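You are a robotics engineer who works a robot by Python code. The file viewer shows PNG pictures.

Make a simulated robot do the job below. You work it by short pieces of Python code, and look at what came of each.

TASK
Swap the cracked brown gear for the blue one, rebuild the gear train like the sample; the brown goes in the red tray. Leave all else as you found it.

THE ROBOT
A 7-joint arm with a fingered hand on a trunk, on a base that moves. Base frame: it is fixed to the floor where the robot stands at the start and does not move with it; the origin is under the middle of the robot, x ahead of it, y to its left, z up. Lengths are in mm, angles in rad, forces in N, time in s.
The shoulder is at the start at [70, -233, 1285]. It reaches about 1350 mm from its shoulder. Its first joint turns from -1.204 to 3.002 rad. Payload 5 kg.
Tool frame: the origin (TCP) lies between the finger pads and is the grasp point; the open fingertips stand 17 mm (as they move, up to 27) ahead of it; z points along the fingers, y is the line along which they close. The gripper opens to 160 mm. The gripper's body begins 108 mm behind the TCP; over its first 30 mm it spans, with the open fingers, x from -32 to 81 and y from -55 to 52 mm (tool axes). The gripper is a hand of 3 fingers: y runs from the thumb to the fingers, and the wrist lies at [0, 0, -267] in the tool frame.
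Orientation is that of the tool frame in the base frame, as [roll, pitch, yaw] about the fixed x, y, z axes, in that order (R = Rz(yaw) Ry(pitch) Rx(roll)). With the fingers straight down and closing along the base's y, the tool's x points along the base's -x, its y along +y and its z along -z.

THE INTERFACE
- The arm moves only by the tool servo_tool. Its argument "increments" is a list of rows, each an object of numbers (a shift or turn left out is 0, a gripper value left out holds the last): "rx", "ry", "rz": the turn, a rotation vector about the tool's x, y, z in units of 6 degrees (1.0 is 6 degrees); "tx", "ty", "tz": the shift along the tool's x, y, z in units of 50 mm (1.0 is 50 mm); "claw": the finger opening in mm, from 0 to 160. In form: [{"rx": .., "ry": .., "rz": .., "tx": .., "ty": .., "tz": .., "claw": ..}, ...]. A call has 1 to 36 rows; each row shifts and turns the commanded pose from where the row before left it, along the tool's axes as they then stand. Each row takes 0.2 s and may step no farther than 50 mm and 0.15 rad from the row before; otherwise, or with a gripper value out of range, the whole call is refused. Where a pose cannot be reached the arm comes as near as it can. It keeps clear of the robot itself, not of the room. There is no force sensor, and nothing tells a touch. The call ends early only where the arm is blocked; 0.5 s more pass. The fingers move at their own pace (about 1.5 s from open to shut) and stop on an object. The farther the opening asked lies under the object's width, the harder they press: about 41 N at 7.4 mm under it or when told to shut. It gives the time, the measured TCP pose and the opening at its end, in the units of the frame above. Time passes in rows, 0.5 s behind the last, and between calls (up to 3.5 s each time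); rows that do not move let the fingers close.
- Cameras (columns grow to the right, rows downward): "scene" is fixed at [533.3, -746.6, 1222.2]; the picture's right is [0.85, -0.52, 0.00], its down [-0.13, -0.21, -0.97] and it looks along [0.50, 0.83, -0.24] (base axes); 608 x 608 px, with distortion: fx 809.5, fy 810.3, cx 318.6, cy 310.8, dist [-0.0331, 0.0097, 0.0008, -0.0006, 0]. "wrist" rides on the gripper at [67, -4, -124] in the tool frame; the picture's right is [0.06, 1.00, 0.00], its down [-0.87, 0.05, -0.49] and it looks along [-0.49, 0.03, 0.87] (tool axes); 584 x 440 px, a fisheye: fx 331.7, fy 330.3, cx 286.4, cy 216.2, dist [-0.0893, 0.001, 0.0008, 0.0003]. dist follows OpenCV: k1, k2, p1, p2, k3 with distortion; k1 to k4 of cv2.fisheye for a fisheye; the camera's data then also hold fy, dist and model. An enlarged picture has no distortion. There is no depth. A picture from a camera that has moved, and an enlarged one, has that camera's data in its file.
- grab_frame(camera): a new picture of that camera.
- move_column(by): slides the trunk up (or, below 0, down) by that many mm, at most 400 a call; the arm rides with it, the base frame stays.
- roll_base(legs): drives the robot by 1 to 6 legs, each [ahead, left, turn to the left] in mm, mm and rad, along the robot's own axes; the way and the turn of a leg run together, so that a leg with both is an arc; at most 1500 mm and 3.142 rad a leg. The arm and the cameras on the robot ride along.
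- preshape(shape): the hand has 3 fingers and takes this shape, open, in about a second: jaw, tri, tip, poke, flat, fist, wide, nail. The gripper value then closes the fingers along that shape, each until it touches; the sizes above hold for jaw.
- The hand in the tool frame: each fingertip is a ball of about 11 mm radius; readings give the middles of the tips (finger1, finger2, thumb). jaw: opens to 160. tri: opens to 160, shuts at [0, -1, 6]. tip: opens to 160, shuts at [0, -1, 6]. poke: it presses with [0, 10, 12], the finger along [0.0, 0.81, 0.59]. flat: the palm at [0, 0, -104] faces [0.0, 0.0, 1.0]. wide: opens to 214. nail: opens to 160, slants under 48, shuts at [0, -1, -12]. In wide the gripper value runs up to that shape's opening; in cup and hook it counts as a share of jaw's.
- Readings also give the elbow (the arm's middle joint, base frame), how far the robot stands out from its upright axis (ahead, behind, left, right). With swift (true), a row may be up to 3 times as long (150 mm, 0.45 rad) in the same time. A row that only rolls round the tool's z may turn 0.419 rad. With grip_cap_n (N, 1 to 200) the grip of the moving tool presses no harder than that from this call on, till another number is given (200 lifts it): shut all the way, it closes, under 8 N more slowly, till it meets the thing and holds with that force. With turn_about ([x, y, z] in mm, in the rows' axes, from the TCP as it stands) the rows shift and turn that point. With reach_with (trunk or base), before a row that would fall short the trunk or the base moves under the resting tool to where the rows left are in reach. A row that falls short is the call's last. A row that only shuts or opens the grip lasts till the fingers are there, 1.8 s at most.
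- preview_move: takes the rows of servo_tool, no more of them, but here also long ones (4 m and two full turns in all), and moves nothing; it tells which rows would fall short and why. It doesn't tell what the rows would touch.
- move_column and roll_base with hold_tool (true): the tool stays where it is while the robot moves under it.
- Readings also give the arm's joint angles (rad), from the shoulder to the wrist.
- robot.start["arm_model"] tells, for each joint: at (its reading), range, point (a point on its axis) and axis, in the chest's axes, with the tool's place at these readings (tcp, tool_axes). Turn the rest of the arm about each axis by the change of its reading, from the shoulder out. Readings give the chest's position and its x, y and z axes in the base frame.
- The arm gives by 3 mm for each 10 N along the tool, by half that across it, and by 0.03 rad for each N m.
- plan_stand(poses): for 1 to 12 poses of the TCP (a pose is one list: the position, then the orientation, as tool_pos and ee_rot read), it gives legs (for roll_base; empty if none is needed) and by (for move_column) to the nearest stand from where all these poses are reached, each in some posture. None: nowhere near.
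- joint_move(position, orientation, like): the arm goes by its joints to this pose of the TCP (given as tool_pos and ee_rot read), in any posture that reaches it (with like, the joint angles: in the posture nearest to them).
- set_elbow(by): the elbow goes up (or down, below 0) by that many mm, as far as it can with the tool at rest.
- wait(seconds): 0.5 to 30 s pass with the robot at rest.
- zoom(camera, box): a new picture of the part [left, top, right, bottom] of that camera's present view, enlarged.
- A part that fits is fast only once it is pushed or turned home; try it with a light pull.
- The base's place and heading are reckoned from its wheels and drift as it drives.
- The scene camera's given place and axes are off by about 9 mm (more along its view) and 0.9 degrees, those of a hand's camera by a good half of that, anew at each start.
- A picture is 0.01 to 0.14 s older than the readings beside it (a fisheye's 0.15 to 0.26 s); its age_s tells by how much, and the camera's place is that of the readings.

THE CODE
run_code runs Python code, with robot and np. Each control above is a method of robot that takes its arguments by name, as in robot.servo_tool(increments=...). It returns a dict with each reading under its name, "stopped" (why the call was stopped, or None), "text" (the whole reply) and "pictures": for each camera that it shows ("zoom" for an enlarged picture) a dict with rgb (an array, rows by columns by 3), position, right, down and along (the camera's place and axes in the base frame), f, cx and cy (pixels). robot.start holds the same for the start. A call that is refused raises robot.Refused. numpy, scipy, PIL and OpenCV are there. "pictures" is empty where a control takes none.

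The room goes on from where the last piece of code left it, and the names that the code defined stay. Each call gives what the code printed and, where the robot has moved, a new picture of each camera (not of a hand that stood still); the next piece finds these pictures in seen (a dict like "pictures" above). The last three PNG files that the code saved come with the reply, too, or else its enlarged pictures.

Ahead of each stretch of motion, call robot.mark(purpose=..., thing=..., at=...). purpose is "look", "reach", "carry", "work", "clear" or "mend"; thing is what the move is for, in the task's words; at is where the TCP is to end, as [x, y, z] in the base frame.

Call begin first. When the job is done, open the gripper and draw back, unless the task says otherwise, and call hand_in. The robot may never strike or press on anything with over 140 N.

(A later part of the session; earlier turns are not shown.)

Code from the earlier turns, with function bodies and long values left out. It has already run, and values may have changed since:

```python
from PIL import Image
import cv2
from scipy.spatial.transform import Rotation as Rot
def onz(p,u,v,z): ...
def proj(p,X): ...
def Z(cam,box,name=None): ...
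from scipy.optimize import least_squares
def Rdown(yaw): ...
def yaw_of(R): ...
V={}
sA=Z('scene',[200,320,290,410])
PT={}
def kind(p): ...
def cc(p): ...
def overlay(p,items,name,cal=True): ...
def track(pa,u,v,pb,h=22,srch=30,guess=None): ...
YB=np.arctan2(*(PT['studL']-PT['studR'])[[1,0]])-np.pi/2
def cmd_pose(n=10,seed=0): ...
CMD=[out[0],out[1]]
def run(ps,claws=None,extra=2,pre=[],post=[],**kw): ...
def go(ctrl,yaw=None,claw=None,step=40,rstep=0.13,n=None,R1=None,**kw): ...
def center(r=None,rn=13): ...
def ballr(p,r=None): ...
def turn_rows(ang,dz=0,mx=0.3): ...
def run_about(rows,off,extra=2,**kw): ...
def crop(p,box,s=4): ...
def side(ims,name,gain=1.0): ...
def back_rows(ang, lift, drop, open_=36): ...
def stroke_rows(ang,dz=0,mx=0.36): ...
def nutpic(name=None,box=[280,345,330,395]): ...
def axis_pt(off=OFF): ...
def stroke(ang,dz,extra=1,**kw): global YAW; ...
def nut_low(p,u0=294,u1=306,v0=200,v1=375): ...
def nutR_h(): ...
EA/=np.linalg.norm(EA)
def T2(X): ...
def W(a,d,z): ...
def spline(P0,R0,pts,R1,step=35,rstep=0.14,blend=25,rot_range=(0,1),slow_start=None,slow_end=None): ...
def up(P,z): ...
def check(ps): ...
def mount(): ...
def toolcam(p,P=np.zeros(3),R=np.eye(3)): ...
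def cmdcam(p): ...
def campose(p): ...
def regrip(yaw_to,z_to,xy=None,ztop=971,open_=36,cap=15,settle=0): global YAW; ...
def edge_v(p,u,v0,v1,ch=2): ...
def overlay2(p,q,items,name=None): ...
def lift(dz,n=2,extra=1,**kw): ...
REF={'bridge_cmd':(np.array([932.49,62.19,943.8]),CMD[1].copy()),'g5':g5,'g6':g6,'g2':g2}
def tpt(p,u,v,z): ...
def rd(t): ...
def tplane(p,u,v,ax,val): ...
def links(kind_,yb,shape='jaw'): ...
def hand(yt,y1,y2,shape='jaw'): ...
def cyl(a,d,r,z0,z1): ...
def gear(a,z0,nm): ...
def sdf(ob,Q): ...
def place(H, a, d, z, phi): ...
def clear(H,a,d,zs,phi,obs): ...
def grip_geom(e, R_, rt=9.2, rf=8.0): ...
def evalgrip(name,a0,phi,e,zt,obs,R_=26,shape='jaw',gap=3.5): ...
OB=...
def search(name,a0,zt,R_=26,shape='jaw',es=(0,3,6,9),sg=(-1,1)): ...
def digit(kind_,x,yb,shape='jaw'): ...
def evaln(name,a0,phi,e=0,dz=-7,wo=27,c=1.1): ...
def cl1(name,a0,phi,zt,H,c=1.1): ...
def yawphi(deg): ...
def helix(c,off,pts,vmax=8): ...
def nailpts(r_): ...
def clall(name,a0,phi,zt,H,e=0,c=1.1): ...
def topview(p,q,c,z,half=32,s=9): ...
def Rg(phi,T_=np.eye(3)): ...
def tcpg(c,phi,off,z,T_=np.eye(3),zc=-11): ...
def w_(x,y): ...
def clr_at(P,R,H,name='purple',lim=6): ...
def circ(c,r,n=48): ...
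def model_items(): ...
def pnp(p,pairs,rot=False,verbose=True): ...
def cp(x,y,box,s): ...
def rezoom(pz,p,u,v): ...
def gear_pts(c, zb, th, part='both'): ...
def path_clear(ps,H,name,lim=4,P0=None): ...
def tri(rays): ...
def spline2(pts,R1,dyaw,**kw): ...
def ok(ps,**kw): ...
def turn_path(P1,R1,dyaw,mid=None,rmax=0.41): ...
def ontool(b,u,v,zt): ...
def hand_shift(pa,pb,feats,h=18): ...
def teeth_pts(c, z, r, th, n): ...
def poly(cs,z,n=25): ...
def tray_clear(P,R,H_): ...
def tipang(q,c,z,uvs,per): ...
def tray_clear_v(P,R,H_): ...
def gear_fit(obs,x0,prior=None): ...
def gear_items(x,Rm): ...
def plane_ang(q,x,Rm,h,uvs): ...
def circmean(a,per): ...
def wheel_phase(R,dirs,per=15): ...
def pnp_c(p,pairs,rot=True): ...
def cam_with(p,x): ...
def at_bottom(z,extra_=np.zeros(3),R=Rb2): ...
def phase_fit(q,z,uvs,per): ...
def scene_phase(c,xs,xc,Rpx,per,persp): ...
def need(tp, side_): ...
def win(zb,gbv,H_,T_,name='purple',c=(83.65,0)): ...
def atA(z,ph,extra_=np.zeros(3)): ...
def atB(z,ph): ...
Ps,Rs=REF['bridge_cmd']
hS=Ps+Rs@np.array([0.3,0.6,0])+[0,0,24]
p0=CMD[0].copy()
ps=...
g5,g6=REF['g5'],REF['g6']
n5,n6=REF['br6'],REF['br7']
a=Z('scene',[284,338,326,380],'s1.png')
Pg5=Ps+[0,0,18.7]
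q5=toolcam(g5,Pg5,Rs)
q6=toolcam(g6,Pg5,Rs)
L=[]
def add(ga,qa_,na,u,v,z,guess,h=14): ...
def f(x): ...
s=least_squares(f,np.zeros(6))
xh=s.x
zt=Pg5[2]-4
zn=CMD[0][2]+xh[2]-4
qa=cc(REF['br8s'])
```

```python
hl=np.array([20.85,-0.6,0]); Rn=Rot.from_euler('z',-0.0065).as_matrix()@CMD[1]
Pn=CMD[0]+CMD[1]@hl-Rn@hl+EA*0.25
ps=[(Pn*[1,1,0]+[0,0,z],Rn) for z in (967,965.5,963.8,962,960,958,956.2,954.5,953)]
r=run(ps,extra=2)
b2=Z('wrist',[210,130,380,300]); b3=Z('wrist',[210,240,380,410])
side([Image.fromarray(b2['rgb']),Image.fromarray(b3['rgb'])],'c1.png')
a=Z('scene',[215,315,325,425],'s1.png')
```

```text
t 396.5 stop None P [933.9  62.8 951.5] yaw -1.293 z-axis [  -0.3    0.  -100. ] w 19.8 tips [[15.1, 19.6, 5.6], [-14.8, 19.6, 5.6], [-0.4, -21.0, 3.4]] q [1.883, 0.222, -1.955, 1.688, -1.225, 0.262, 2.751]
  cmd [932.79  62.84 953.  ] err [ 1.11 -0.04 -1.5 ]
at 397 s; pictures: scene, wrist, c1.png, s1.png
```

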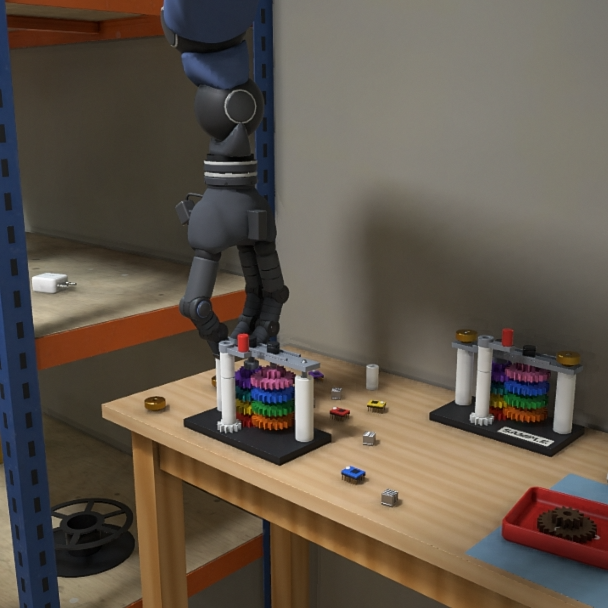

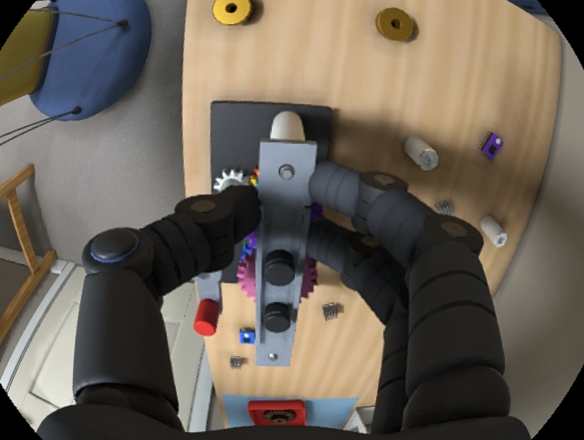

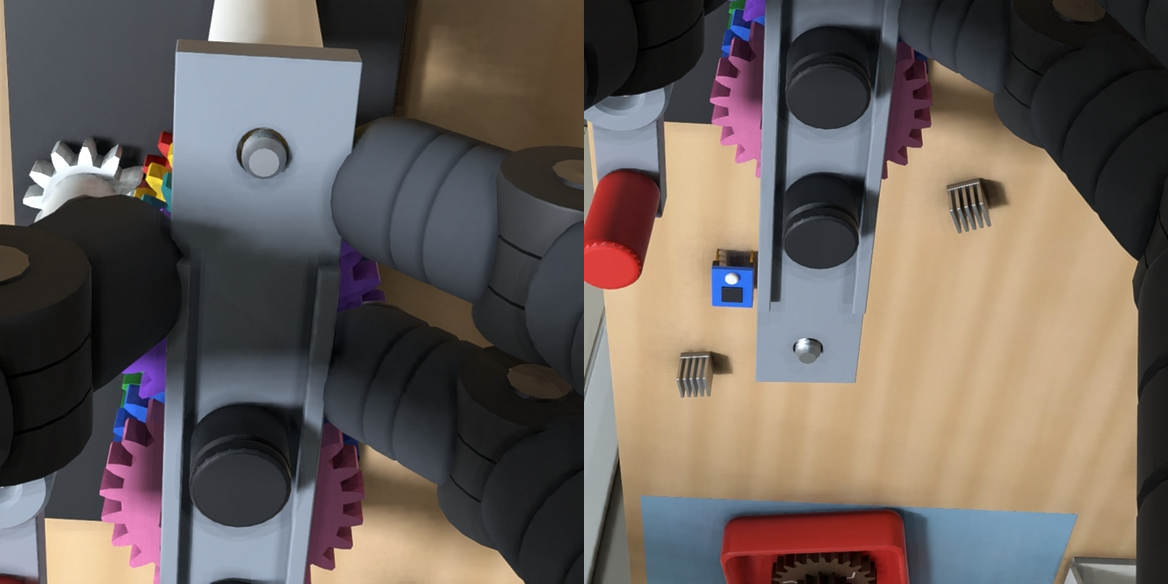

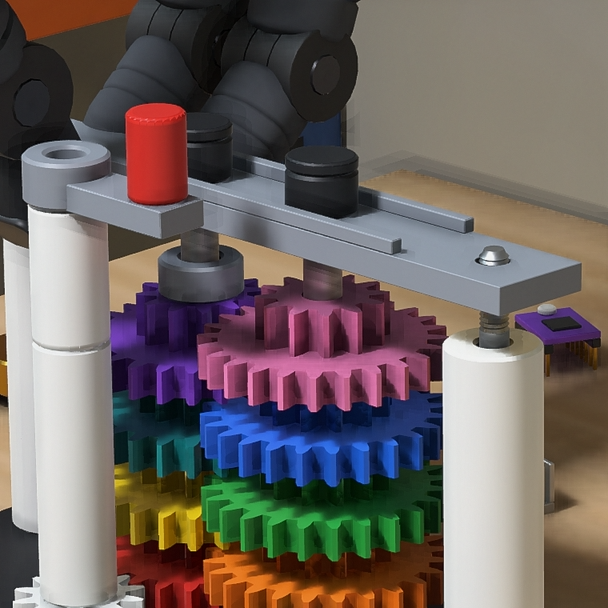

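```python
ps=[(Pn*[1,1,0]+[0,0,z],Rn) for z in (951.8,950.2,948.6,947,945.6,944.5,943.8)]
r=run(ps,extra=2)
b2=Z('wrist',[210,130,380,300]); b3=Z('wrist',[210,240,380,410])
side([Image.fromarray(b2['rgb']),Image.fromarray(b3['rgb'])],'c1.png')
a=Z('scene',[215,315,325,425],'s1.png')
```

```text
t 398.4 stop None P [932.8  62.4 943.7] yaw -1.293 z-axis [  -0.1    0.1 -100. ] w 19.8 tips [[15.1, 19.6, 5.6], [-14.8, 19.6, 5.6], [-0.4, -21.0, 3.4]] q [1.878, 0.218, -1.967, 1.688, -1.211, 0.255, 2.752]
  cmd [932.79  62.84 943.8 ] err [ 0.01 -0.44 -0.1 ]
at 398 s; pictures: scene, wrist, c1.png, s1.png
```

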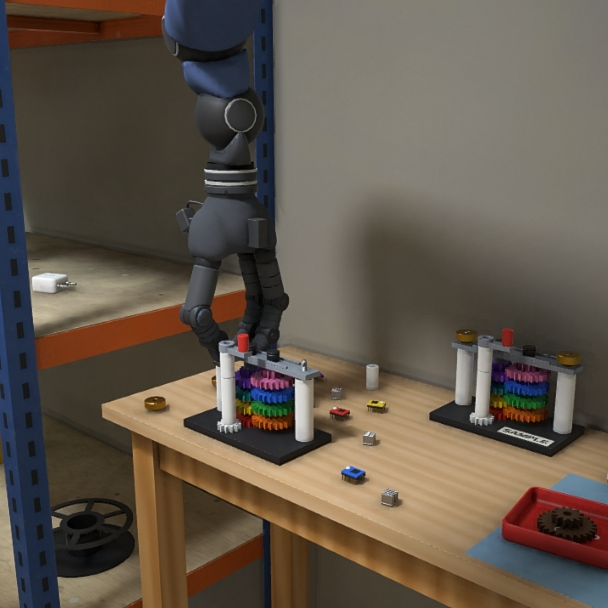

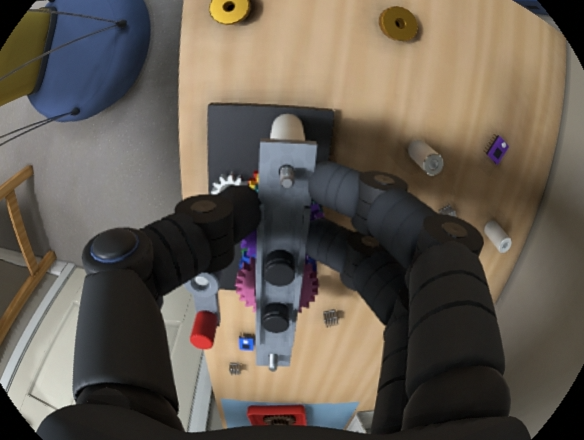

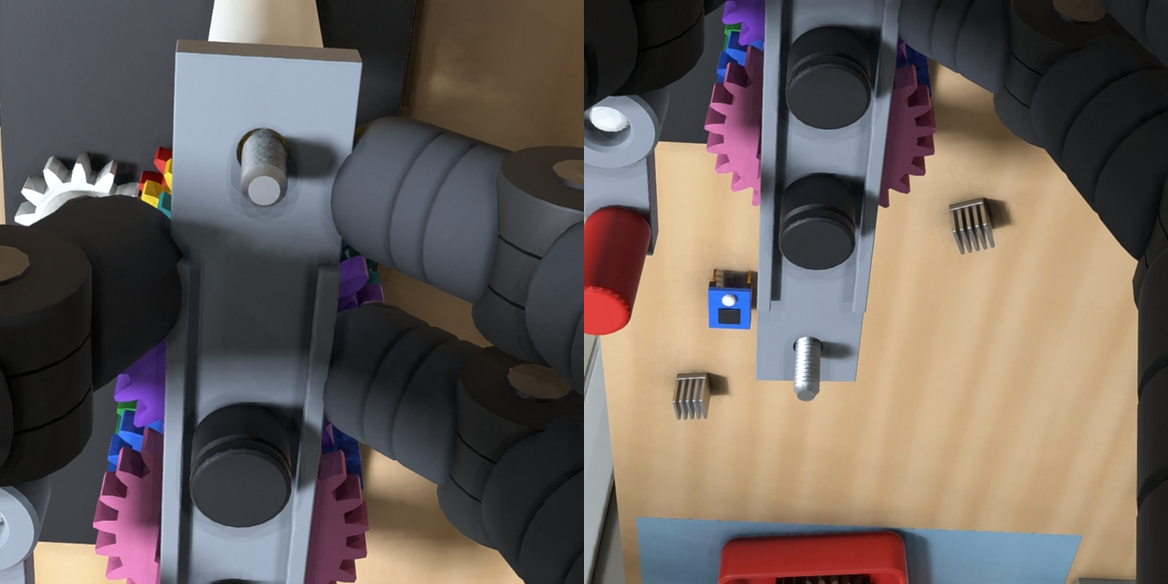

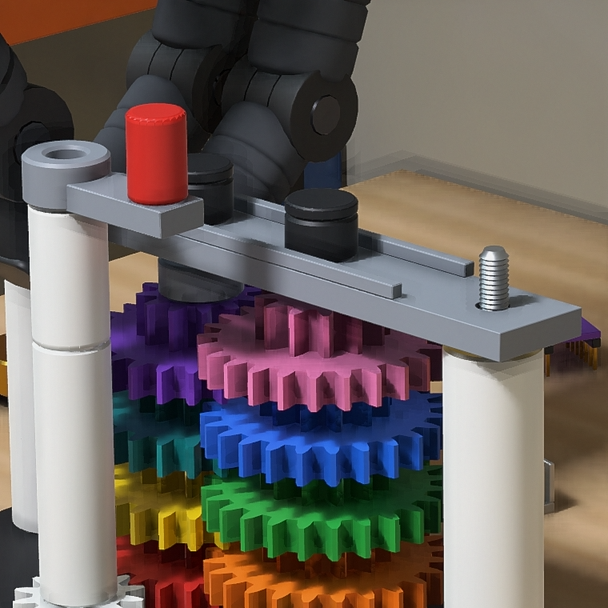

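```python
r=run([(Pn*[1,1,0]+[0,0,942.5],Rn)],extra=1)
robot.mark(purpose='clear',thing='bridge with its two caps',at=[float(Pn[0]),float(Pn[1]),985.0])
r=run([],pre=[{'claw':36}],extra=1)
a=Z('scene',[215,315,325,425]); 
overlay(a,[[PT['capA']],[PT['capB']],[PT['brFR']],[PT['studR']],[PT['knob']],[PT['crank']]],'s1.png')
a=Z('scene',[262,338,322,398],'s2.png')
b=Z('wrist',[190,130,400,340],'w1.png')
```

```text
t 398.9 stop None P [932.9  62.9 942.3] yaw -1.293 z-axis [  -0.1    0.1 -100. ] w 19.8 tips [[15.1, 19.6, 5.6], [-14.8, 19.6, 5.6], [-0.4, -21.0, 3.4]] q [1.876, 0.218, -1.969, 1.688, -1.211, 0.255, 2.752]
  cmd [932.79  62.84 942.5 ] err [ 0.11  0.06 -0.2 ]
t 400.3 stop None P [933.1  63.1 942.2] yaw -1.293 z-axis [  -0.1    0.1 -100. ] w 36.3 tips [[14.8, 27.8, 6.9], [-15.2, 28.6, 6.5], [-1.0, -29.7, 3.8]] q [1.876, 0.218, -1.967, 1.688, -1.21, 0.255, 2.752]
  cmd [932.79  62.84 942.5 ] err [ 0.31  0.26 -0.3 ]
at 400 s; pictures: scene, wrist, s1.png, s2.png, w1.png
```

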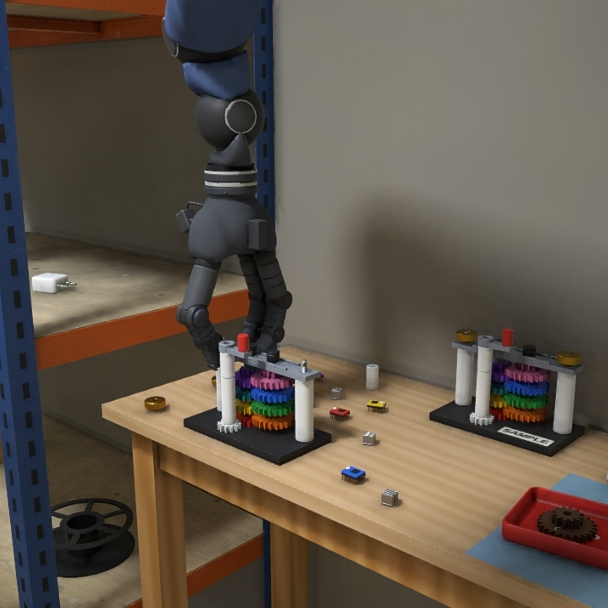

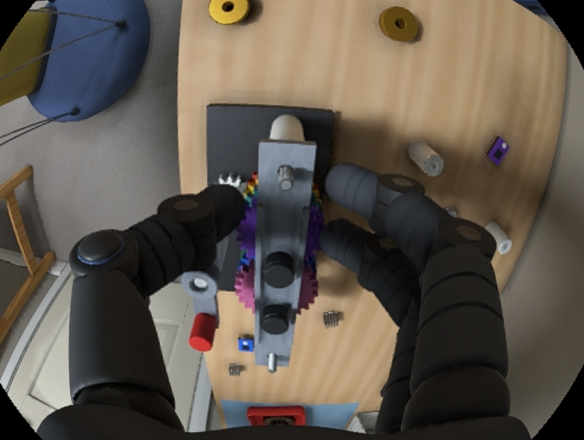

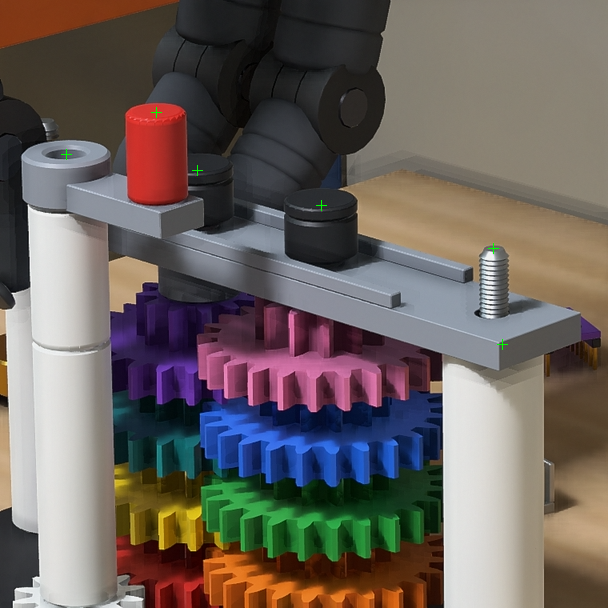

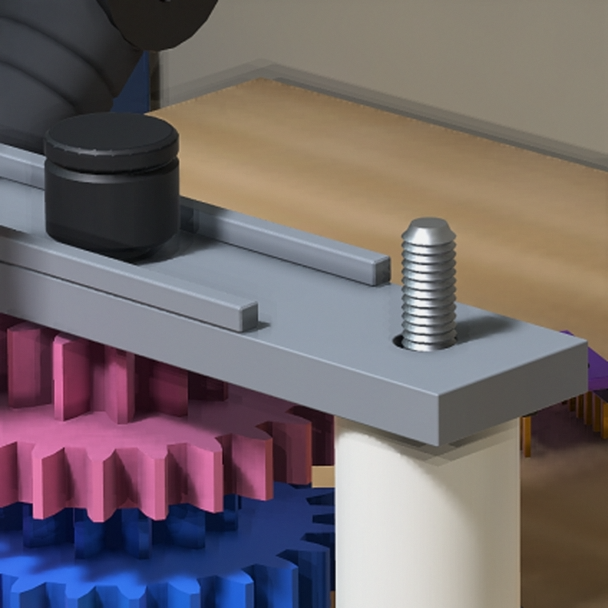

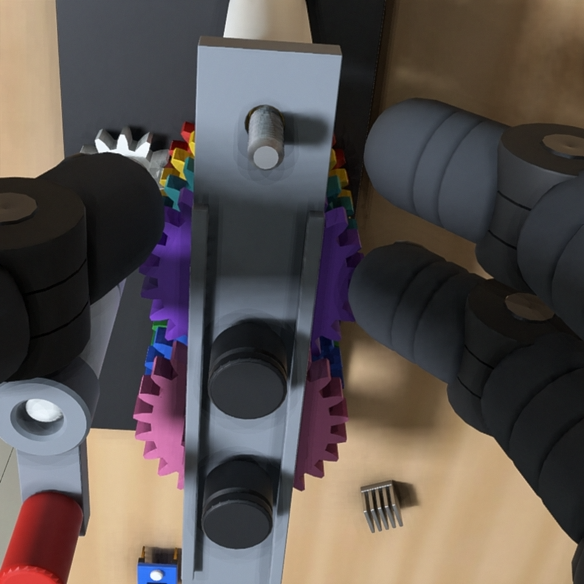

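```python
for k,v in V.items():
    p=v['p']
    if kind(p)=='scene' or abs(p['position'][0]-533)<5:
        uv=proj(p,PT['capB'])[0]
        if 0<uv[0]<608 and 0<uv[1]<608: print(k,round(p['f']),np.round(uv))
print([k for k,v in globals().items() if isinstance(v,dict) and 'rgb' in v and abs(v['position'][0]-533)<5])
```

```text
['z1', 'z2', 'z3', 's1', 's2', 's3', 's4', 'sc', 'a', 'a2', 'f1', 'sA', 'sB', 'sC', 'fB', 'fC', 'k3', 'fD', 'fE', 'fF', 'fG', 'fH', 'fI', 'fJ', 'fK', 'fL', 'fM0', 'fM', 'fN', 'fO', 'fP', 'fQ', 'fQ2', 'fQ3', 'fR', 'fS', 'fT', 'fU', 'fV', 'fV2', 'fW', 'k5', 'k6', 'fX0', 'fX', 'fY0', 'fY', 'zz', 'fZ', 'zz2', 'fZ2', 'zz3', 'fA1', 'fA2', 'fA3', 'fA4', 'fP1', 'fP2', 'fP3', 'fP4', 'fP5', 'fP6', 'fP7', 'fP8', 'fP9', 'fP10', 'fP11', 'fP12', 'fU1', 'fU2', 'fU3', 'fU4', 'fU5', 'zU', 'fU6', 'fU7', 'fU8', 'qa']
at 400 s; pictures: none, as the robot has not moved
```

```python
for k in ['z1','z2','z3','s1','s2','s3','s4','sc','sA','sB','sC','k3','k5','k6','zz','zz2','zz3','fX','fY','fZ','fW']:
    p=globals()[k]; print(k,round(p['f']),np.round(proj(cc(p),PT['capB'])[0]),np.round(proj(cc(p),PT['capA'])[0]))
def warp_to(p,q):
    H_,W_=q['rgb'].shape[:2]; u,v=np.meshgrid(np.arange(W_),np.arange(H_))
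    d=np.array(q['along'])+((u-q['cx'])/q['f'])[...,None]*np.array(q['right'])+((v-q['cy'])/q['f'])[...,None]*np.array(q['down'])
    uv=proj(p,np.array(q['position'])+1000*d.reshape(-1,3)).reshape(H_,W_,2).astype('float32')
    return cv2.remap(np.asarray(p['rgb']),uv[...,0],uv[...,1],cv2.INTER_CUBIC)
```

```text
z1 5434 [-1168.   251.] [-1319.   208.]
z2 5419 [-1488.   150.] [-1638.   108.]
z3 2339 [-367. -138.] [-432. -156.]
s1 2891 [351. 133.] [271. 110.]
s2 2872 [-522.  169.] [-601.  146.]
s3 2725 [-91.   8.] [-166.  -14.]
s4 2339 [-367. -138.] [-432. -156.]
sc 810 [273. 352.] [251. 346.]
sA 5465 [493. 217.] [342. 175.]
sB 5465 [223. 116.] [72. 73.]
sC 4917 [414. -78.] [ 278. -116.]
k3 3072 [183. 559.] [ 98. 535.]
k5 12184 [290. 247.] [-47. 151.]
k6 12184 [-3557.   322.] [-3894.   226.]
zz 9842 [402.   2.] [129. -75.]
zz2 9842 [402. 124.] [129.  47.]
zz3 9842 [402. 173.] [129.  96.]
fX 4099 [421. 239.] [307. 207.]
fY 4921 [310. 165.] [174. 127.]
fZ 4921 [310. 165.] [174. 127.]
fW 4921 [292. 560.] [156. 522.]
at 400 s; pictures: none, as the robot has not moved
```

```python
cur=Z('scene',[240,332,290,382]); REF['caps_now']=cur
o=warp_to(sA,cur); REF['caps_orig']=o
side([Image.fromarray(o),Image.fromarray(cur['rgb'])],'c1.png',1.8)
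```

```text
at 400 s; pictures: c1.png
```

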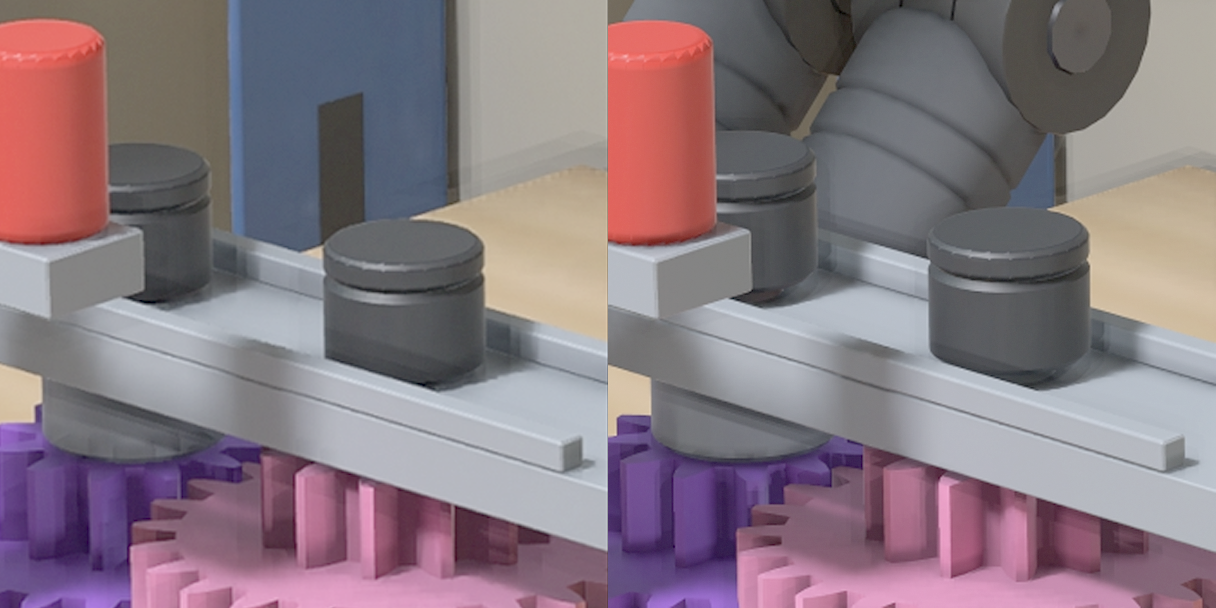

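```python
OB['full']={k:v for k,v in OB['pink'].items() if k in ('postR','studR','postL','studL','col','hub','knob','arm')}
OB['full'].update(bridge=('b',-12.5,143.5,-12,12,934.1,939.1),rail1=('b',14,117,-12,-9.5,934.1,941.5),rail2=('b',14,117,9.5,12,934.1,941.5),capA=('c',83.65,0,7.5,939,952.6),capB=('c',47.5,0,7.5,939,952.6))
H48=hand(36,35,35,'jaw'); H36=hand(30,29,29,'jaw')
gC=W(65.6,-36.2,971.5); RC=Rdown(yawphi(90))
p0=CMD[0].copy()
ps=spline(CMD[0],CMD[1],[p0*[1,1,0]+[0,0,984],W(100,-34,986),gC*[1,1,0]+[0,0,984],gC],RC,step=22,blend=[12,14,9],slow_start=(4,7),slow_end=(3,5))
print(np.round([list(T2(p[0])) for p in ps],0)); pc=path_clear(ps,H48,'full',8); print(pc)
print(clr_at(gC+[0,0,-4],RC,H48,'full',10))
robot.mark(purpose='reach',thing='the two black caps',at=[float(v) for v in gC])
if ok(ps) and all(v[0]>1.0 for v in pc.values()):
    r=run(ps,claws=[None,48]+[None]*(len(ps)-2),extra=2)
    a=Z('scene',[225,305,305,385],'s1.png'); b=Z('wrist',[260,130,440,310],'w1.png')
```

```text
[[112.   2. 949.]
 [112.   2. 964.]
 [110.  -3. 983.]
 [104. -22. 985.]
 [ 89. -35. 985.]
 [ 71. -36. 984.]
 [ 66. -36. 976.]
 [ 66. -36. 972.]]
{'col': (7.4, 22, 0, 944.2), 'hub': (6.2, 20, 0, 944.2), 'capA': (1.1, 139, 7, 971.5), 'capB': (1.1, 210, 7, 971.5)}
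{'capA': (-2.9, 139), 'capB': (-2.9, 210)}
8 every row is in reach
t 402.8 stop None P [909.4   8.3 971.5] yaw -1.293 z-axis [   0.     0.2 -100. ] w 46.6 tips [[14.5, 34.5, 5.8], [-14.3, 34.4, 6.0], [-0.2, -36.2, 4.6]] q [1.927, 0.323, -1.962, 1.81, -1.227, 0.258, 2.761]
  cmd [909.08   8.23 971.5 ] err [0.32 0.07 0.  ]
at 403 s; pictures: scene, wrist, s1.png, w1.png
```

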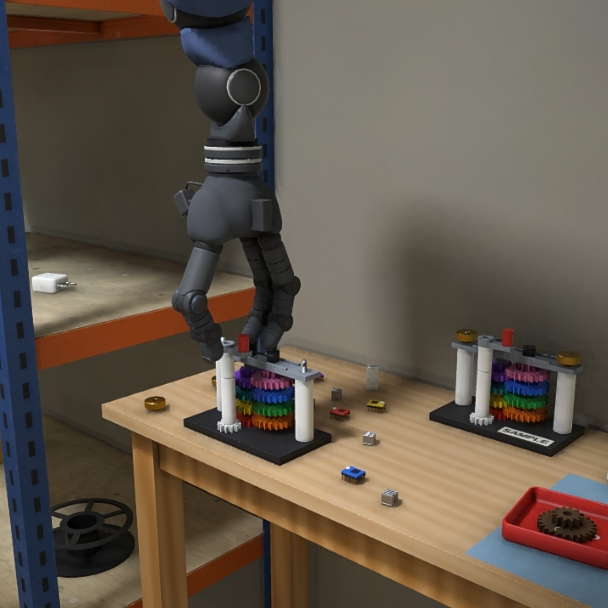

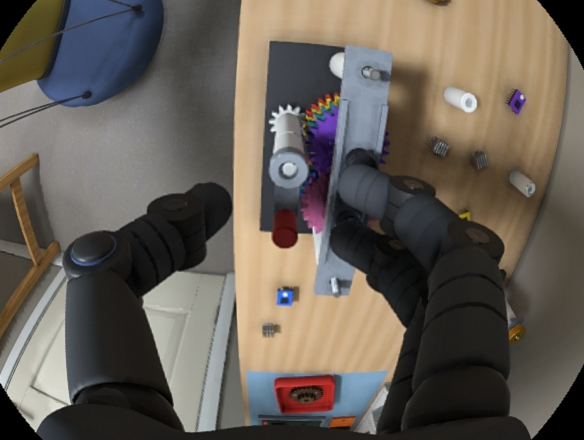

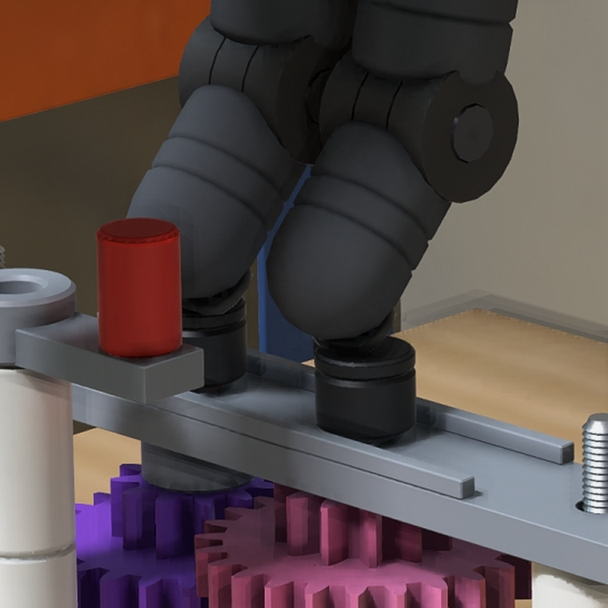

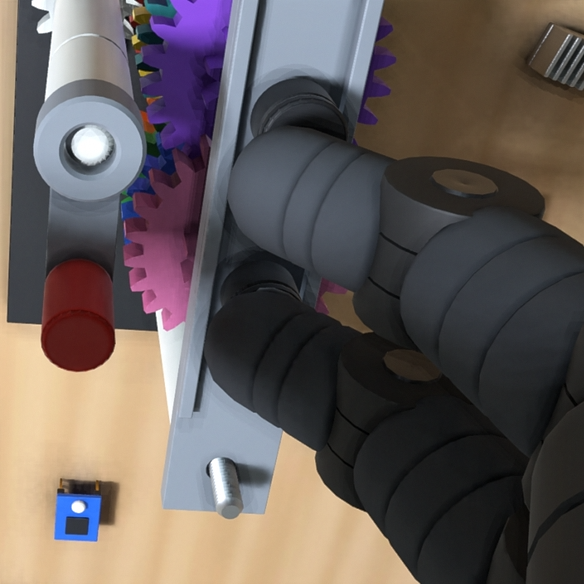

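```python
robot.mark(purpose='work',thing='the two black caps',at=[float(gC[0]),float(gC[1]),968.0])
r=run([(gC*[1,1,0]+[0,0,z],RC) for z in (970,968.2,966.2,964.4,963)],extra=2)
cur=Z('scene',[240,332,290,382])
side([Image.fromarray(REF['caps_orig']),Image.fromarray(cur['rgb'])],'c1.png',1.9)
```

```text
t 404.7 stop None P [908.6   8.6 967.9] yaw -1.297 z-axis [   1.6    0.5 -100. ] w 45.3 tips [[14.5, 31.9, 5.9], [-15.7, 32.2, 5.1], [-0.2, -36.2, 4.6]] q [1.922, 0.326, -1.96, 1.815, -1.222, 0.239, 2.768]
  cmd [909.08   8.23 963.  ] err [-0.48  0.37  4.9 ]
at 405 s; pictures: scene, wrist, c1.png
```

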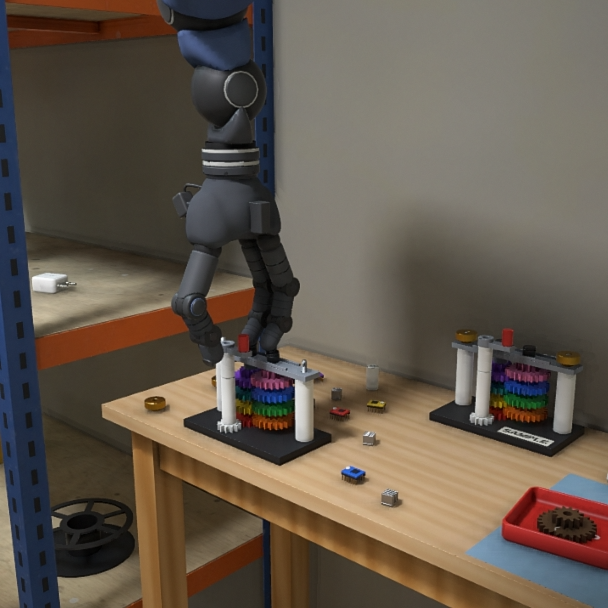

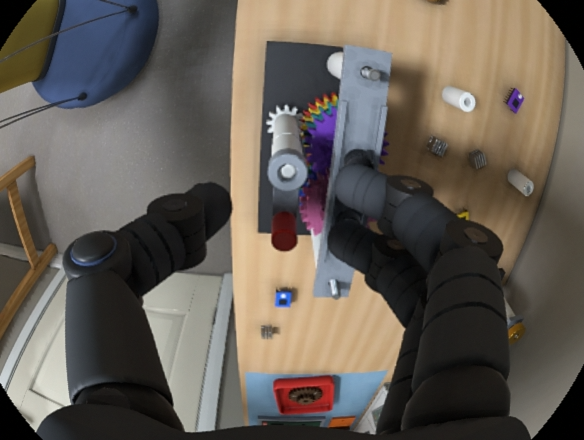

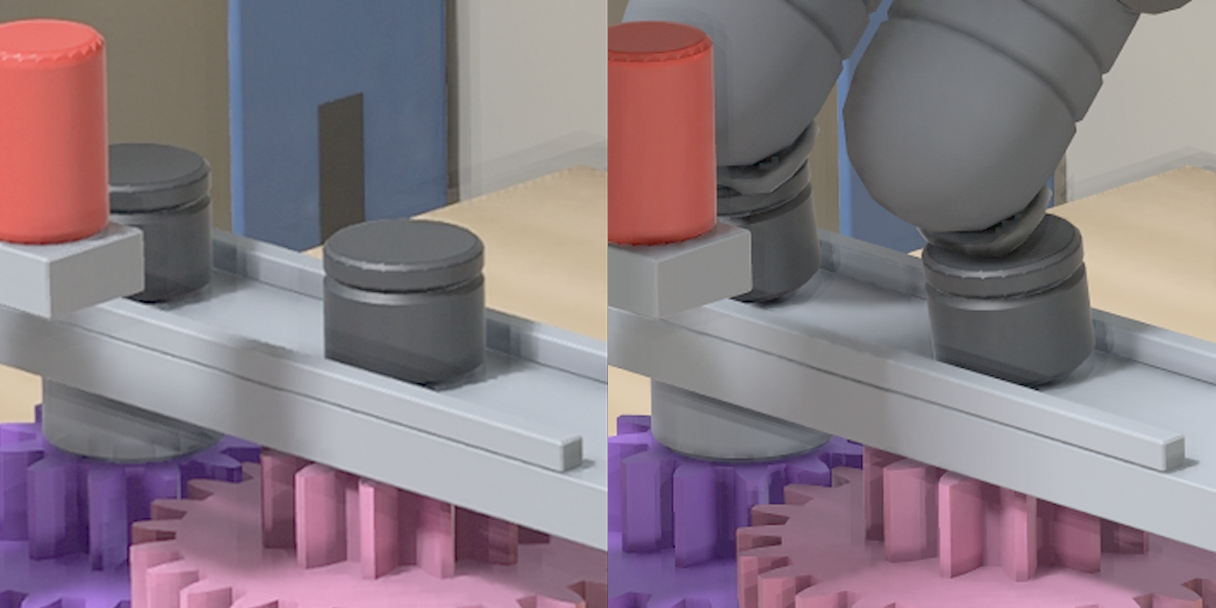

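```python
r=run([(gC*[1,1,0]+[0,0,z],RC) for z in (966,970,973)],extra=2)
cur=Z('scene',[240,332,290,382])
side([Image.fromarray(REF['caps_orig']),Image.fromarray(cur['rgb'])],'c1.png',1.9)
```

```text
t 406.2 stop None P [908.5   8.5 971.2] yaw -1.294 z-axis [  -0.2    0.2 -100. ] w 48.9 tips [[14.6, 36.8, 7.2], [-14.7, 36.7, 7.4], [-0.2, -36.2, 4.6]] q [1.923, 0.325, -1.957, 1.81, -1.232, 0.258, 2.761]
  cmd [909.08   8.23 973.  ] err [-0.58  0.27 -1.8 ]
at 406 s; pictures: scene, wrist, c1.png
```

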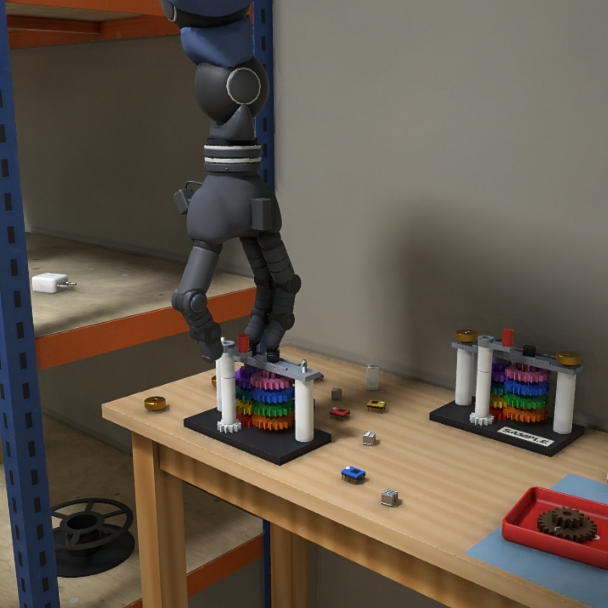

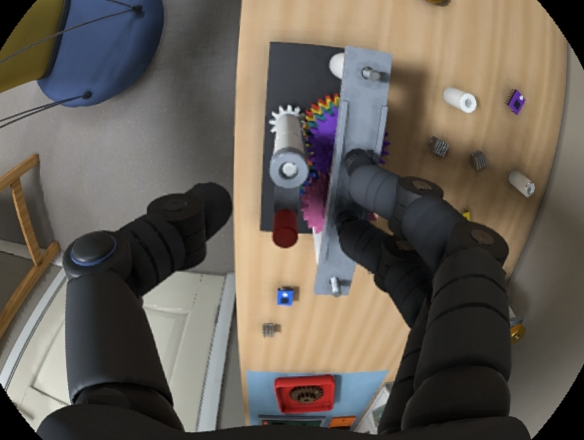

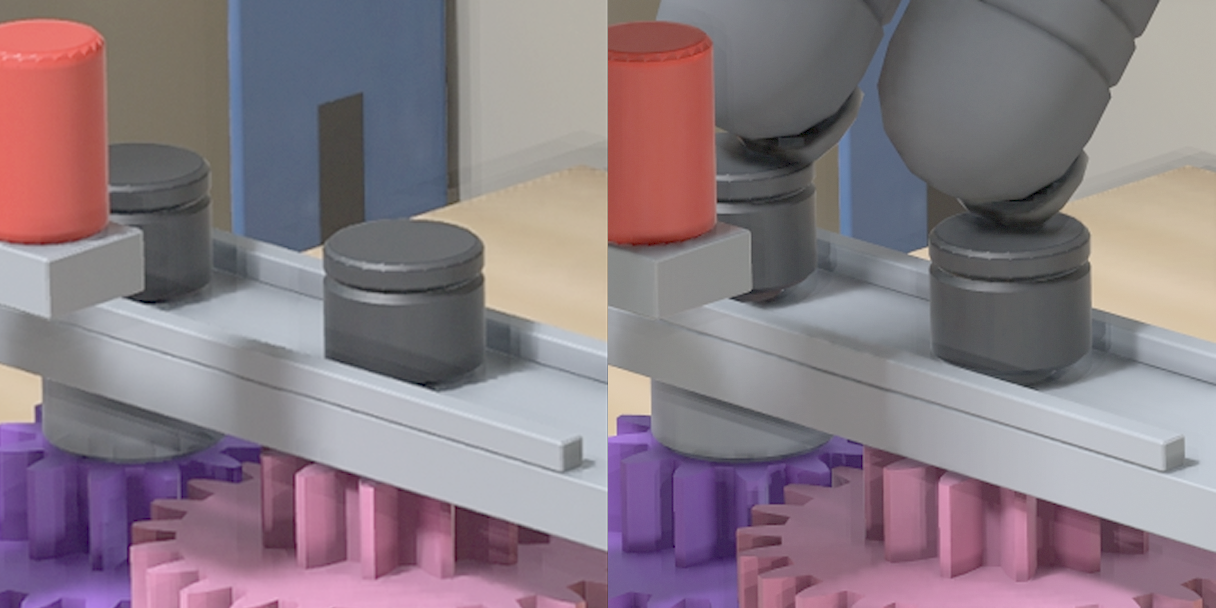

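```python
Rp_=Rg(60,Rot.from_euler('x',-10,degrees=True).as_matrix())
def cap_pose(al,fx,z): return W(al,0.2,z)-Rp_@np.array([fx,38.3,17.0])
H49=hand(36.2,36,36,'jaw')
for al,fx in ((47.5,-15),(83.65,15)): print(clr_at(cap_pose(al,fx,950),Rp_,H49,'full',8))
gp=cap_pose(47.5,-15,955.5)
p0=CMD[0].copy(); R0=CMD[1]; rv=Rot.from_matrix(R0.T@Rp_).as_rotvec()
c0=p0+R0@np.array([-15,38.3,17.0]); c1=W(47.5,0.2,955.5)
ps=[]
for f,up_ in ((0.04,2.5),(0.2,4),(0.42,4.5),(0.64,4.5),(0.85,3.5),(0.97,1.5),(1,0)):
    R=R0@Rot.from_rotvec(rv*f).as_matrix(); ps.append((c0+(c1-c0)*f+[0,0,up_]-R@np.array([-15,38.3,17.0]),R))
pc=path_clear(ps,H49,'full',8); print(pc)
robot.mark(purpose='reach',thing='right black cap',at=[float(v) for v in gp])
if ok(ps) and all(v[0]>0.5 for v in pc.values()):
    r=run(ps,extra=2)
    a=Z('scene',[245,322,305,382],'s1.png'); b=Z('wrist',[290,150,430,290],'w1.png')
```

```text
{'col': (4.5, 72), 'hub': (2.0, 72), 'knob': (6.2, 72), 'arm': (1.2, 72), 'rail1': (7.5, 138), 'capA': (5.0, 142), 'capB': (-3.9, 211)}
{'rail2': (7.2, 212), 'capA': (-3.9, 139), 'capB': (-0.2, 144)}
{'capA': (3.2, 139, 0, 973.6), 'capB': (1.6, 210, 6, 965.6), 'hub': (2.3, 72, 6, 965.6), 'arm': (2.9, 72, 6, 965.6), 'knob': (6.2, 72, 6, 965.6), 'col': (7.5, 72, 6, 965.6)}
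7 every row is in reach
t 408.6 stop None P [910.  -17.9 964.7] yaw -0.763 z-axis [ 11.6  12.7 -98.5] w 47.6 tips [[15.3, 35.6, 5.5], [-15.7, 35.0, 7.0], [-0.2, -36.2, 4.6]] q [1.951, 0.452, -2.005, 1.946, -1.066, 0.113, 2.248]
  cmd [910.02 -17.95 965.59] err [-0.02  0.05 -0.89]
at 409 s; pictures: scene, wrist, s1.png, w1.png
```

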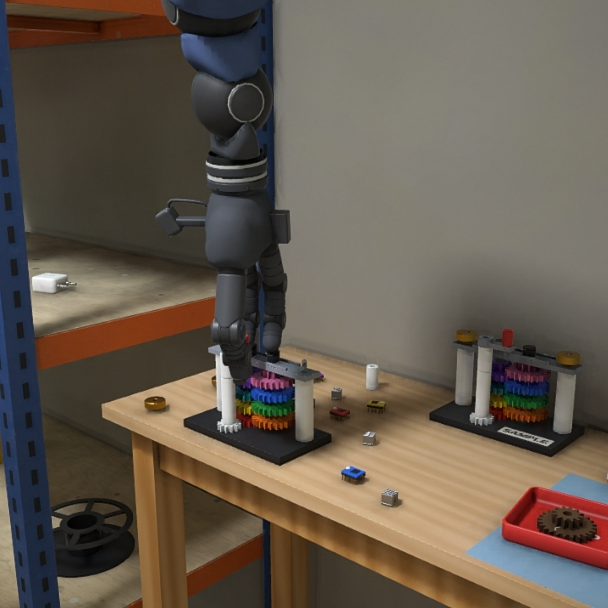

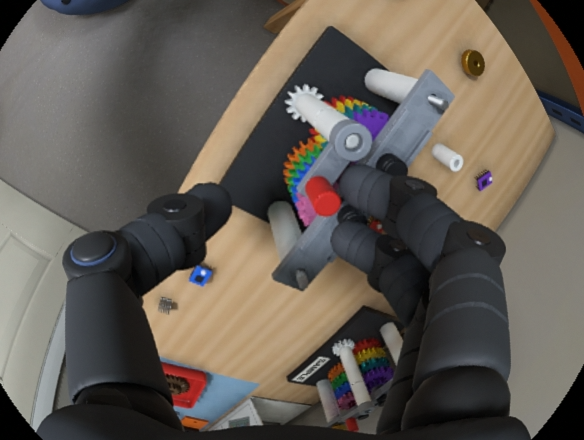

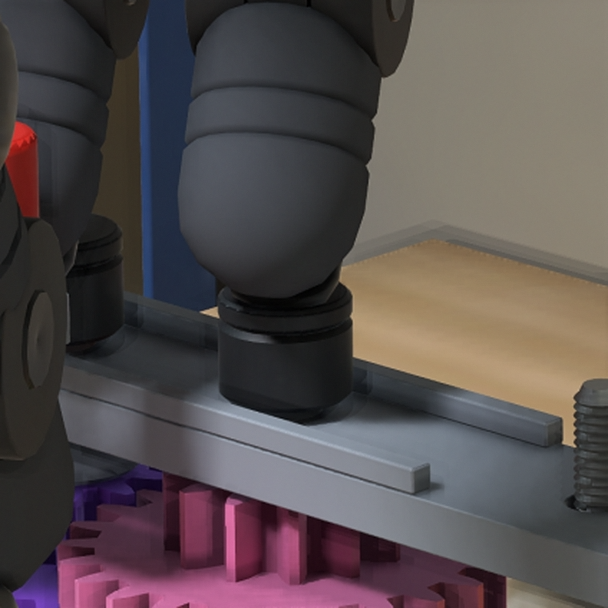

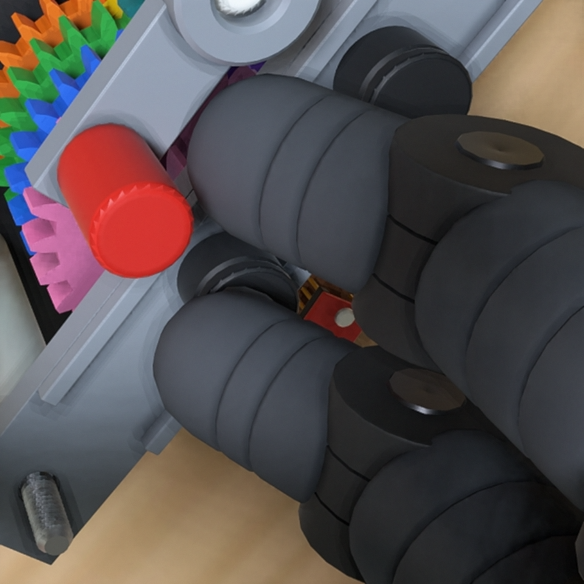

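```python
ey=Rdown(yawphi(60))[:,1]; ex=Rdown(yawphi(60))[:,0]
g=CMD[0].copy()-ex*0.6+ey*0.4
robot.mark(purpose='work',thing='right black cap',at=[float(g[0]),float(g[1]),962.0])
r=run([(g*[1,1,0]+[0,0,z]+ey*s,Rp_) for z,s in ((964.3,0),(962.5,0.2),(960.5,0.6),(958.5,1.0),(957,1.3),(956,1.5))],extra=2)
cur=Z('scene',[240,332,290,382])
side([Image.fromarray(REF['caps_orig']),Image.fromarray(cur['rgb'])],'c1.png',1.9)
```

```text
t 410.7 stop None P [912.4 -17.  961.8] yaw -0.763 z-axis [ 13.5  13.6 -98.2] w 46.5 tips [[15.3, 35.6, 5.5], [-14.6, 32.5, 6.0], [-0.2, -36.2, 4.6]] q [1.943, 0.457, -2.004, 1.95, -1.058, 0.089, 2.246]
  cmd [911.77 -17.   956.  ] err [ 0.63 -0.    5.8 ]
at 411 s; pictures: scene, wrist, c1.png
```

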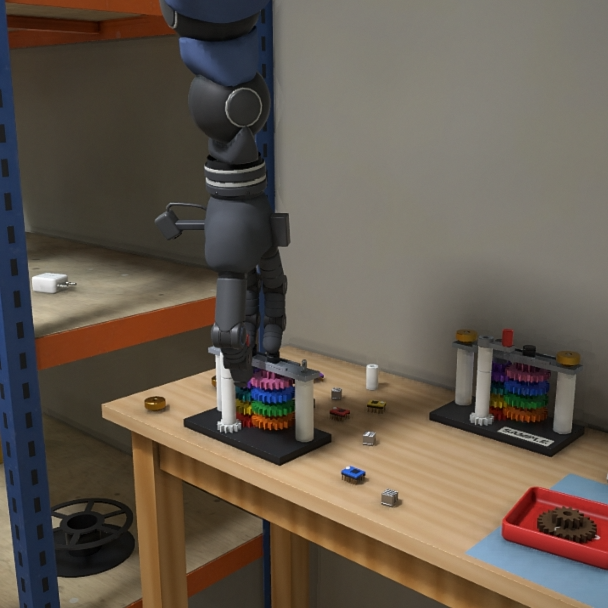

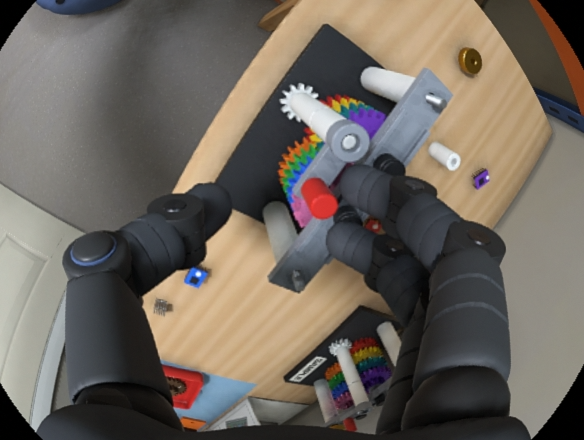

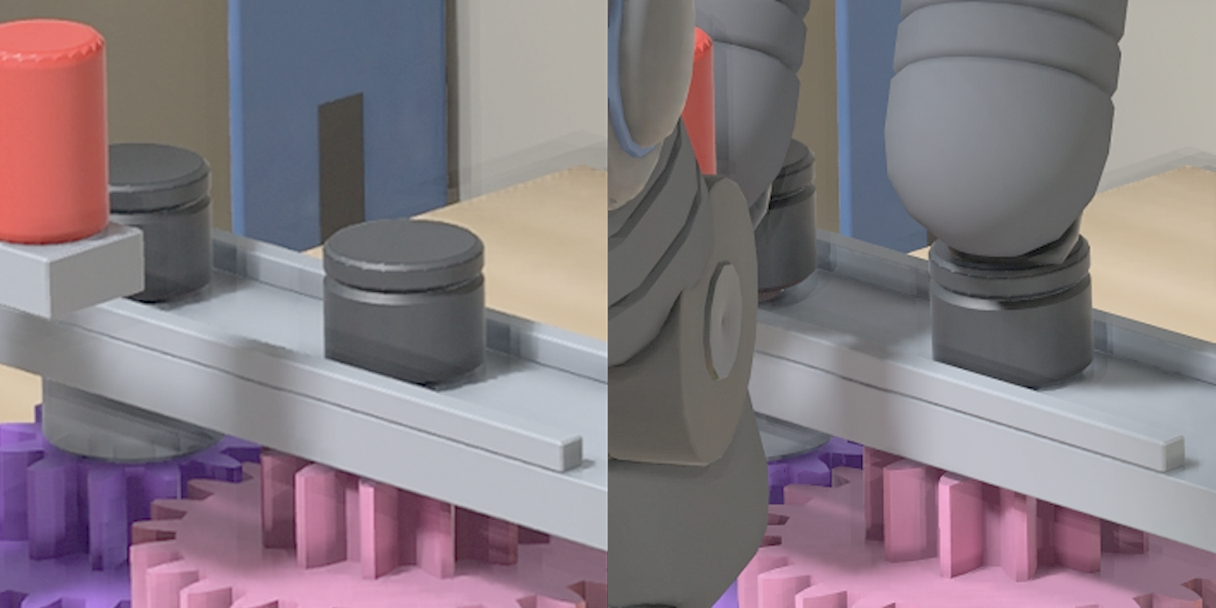

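```python
Rq_=Rg(53,Rot.from_euler('x',-10,degrees=True).as_matrix())
gq=W(83.65,0.2,955.5)-Rq_@np.array([15,37.6,17.0])
print(clr_at(gq+[0,0,-4],Rq_,H49,'full',8))
p0=CMD[0].copy(); rv=Rot.from_matrix(Rp_.T@Rq_).as_rotvec()
ps=[(p0*[1,1,0]+[0,0,z]-ey*s,Rp_) for z,s in ((959,0.5),(963.5,1.2),(968,1.5))]
pa=ps[-1][0]
for f,up_ in ((0.2,3.5),(0.55,5),(0.88,4.5),(1,2),(1,0)):
    p=pa+(gq-pa)*f; p[2]=gq[2]+up_ if f>0.3 else 970; ps.append((p,Rp_@Rot.from_rotvec(rv*f).as_matrix()))
print(np.round([p[0] for p in ps],1))
robot.mark(purpose='reach',thing='left black cap',at=[float(v) for v in gq])
if ok(ps):
    r=run(ps,extra=2)
    cur=Z('scene',[240,332,290,382])
    side([Image.fromarray(REF['caps_orig']),Image.fromarray(cur['rgb'])],'c1.png',1.9)
    b=Z('wrist',[290,130,430,270],'w1.png')
```

```text
{'capA': (-2.3, 139), 'capB': (4.1, 144)}
[[911.4 -17.4 959. ]
 [910.9 -17.9 963.5]
 [910.7 -18.1 968. ]
 [914.  -15.5 970. ]
 [919.7 -11.1 970.7]
 [925.   -6.9 970.2]
 [927.   -5.3 967.7]
 [927.   -5.3 965.7]]
8 every row is in reach
t 412.8 stop None P [926.6  -4.8 964.7] yaw -0.644 z-axis [ 10.5  13.7 -98.5] w 47.2 tips [[15.3, 35.6, 5.5], [-15.3, 34.5, 7.5], [-0.2, -36.2, 4.6]] q [1.946, 0.428, -2.012, 1.892, -1.047, 0.143, 2.108]
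  cmd [926.99  -5.33 965.71] err [-0.39  0.53 -1.01]
at 413 s; pictures: scene, wrist, c1.png, w1.png
```

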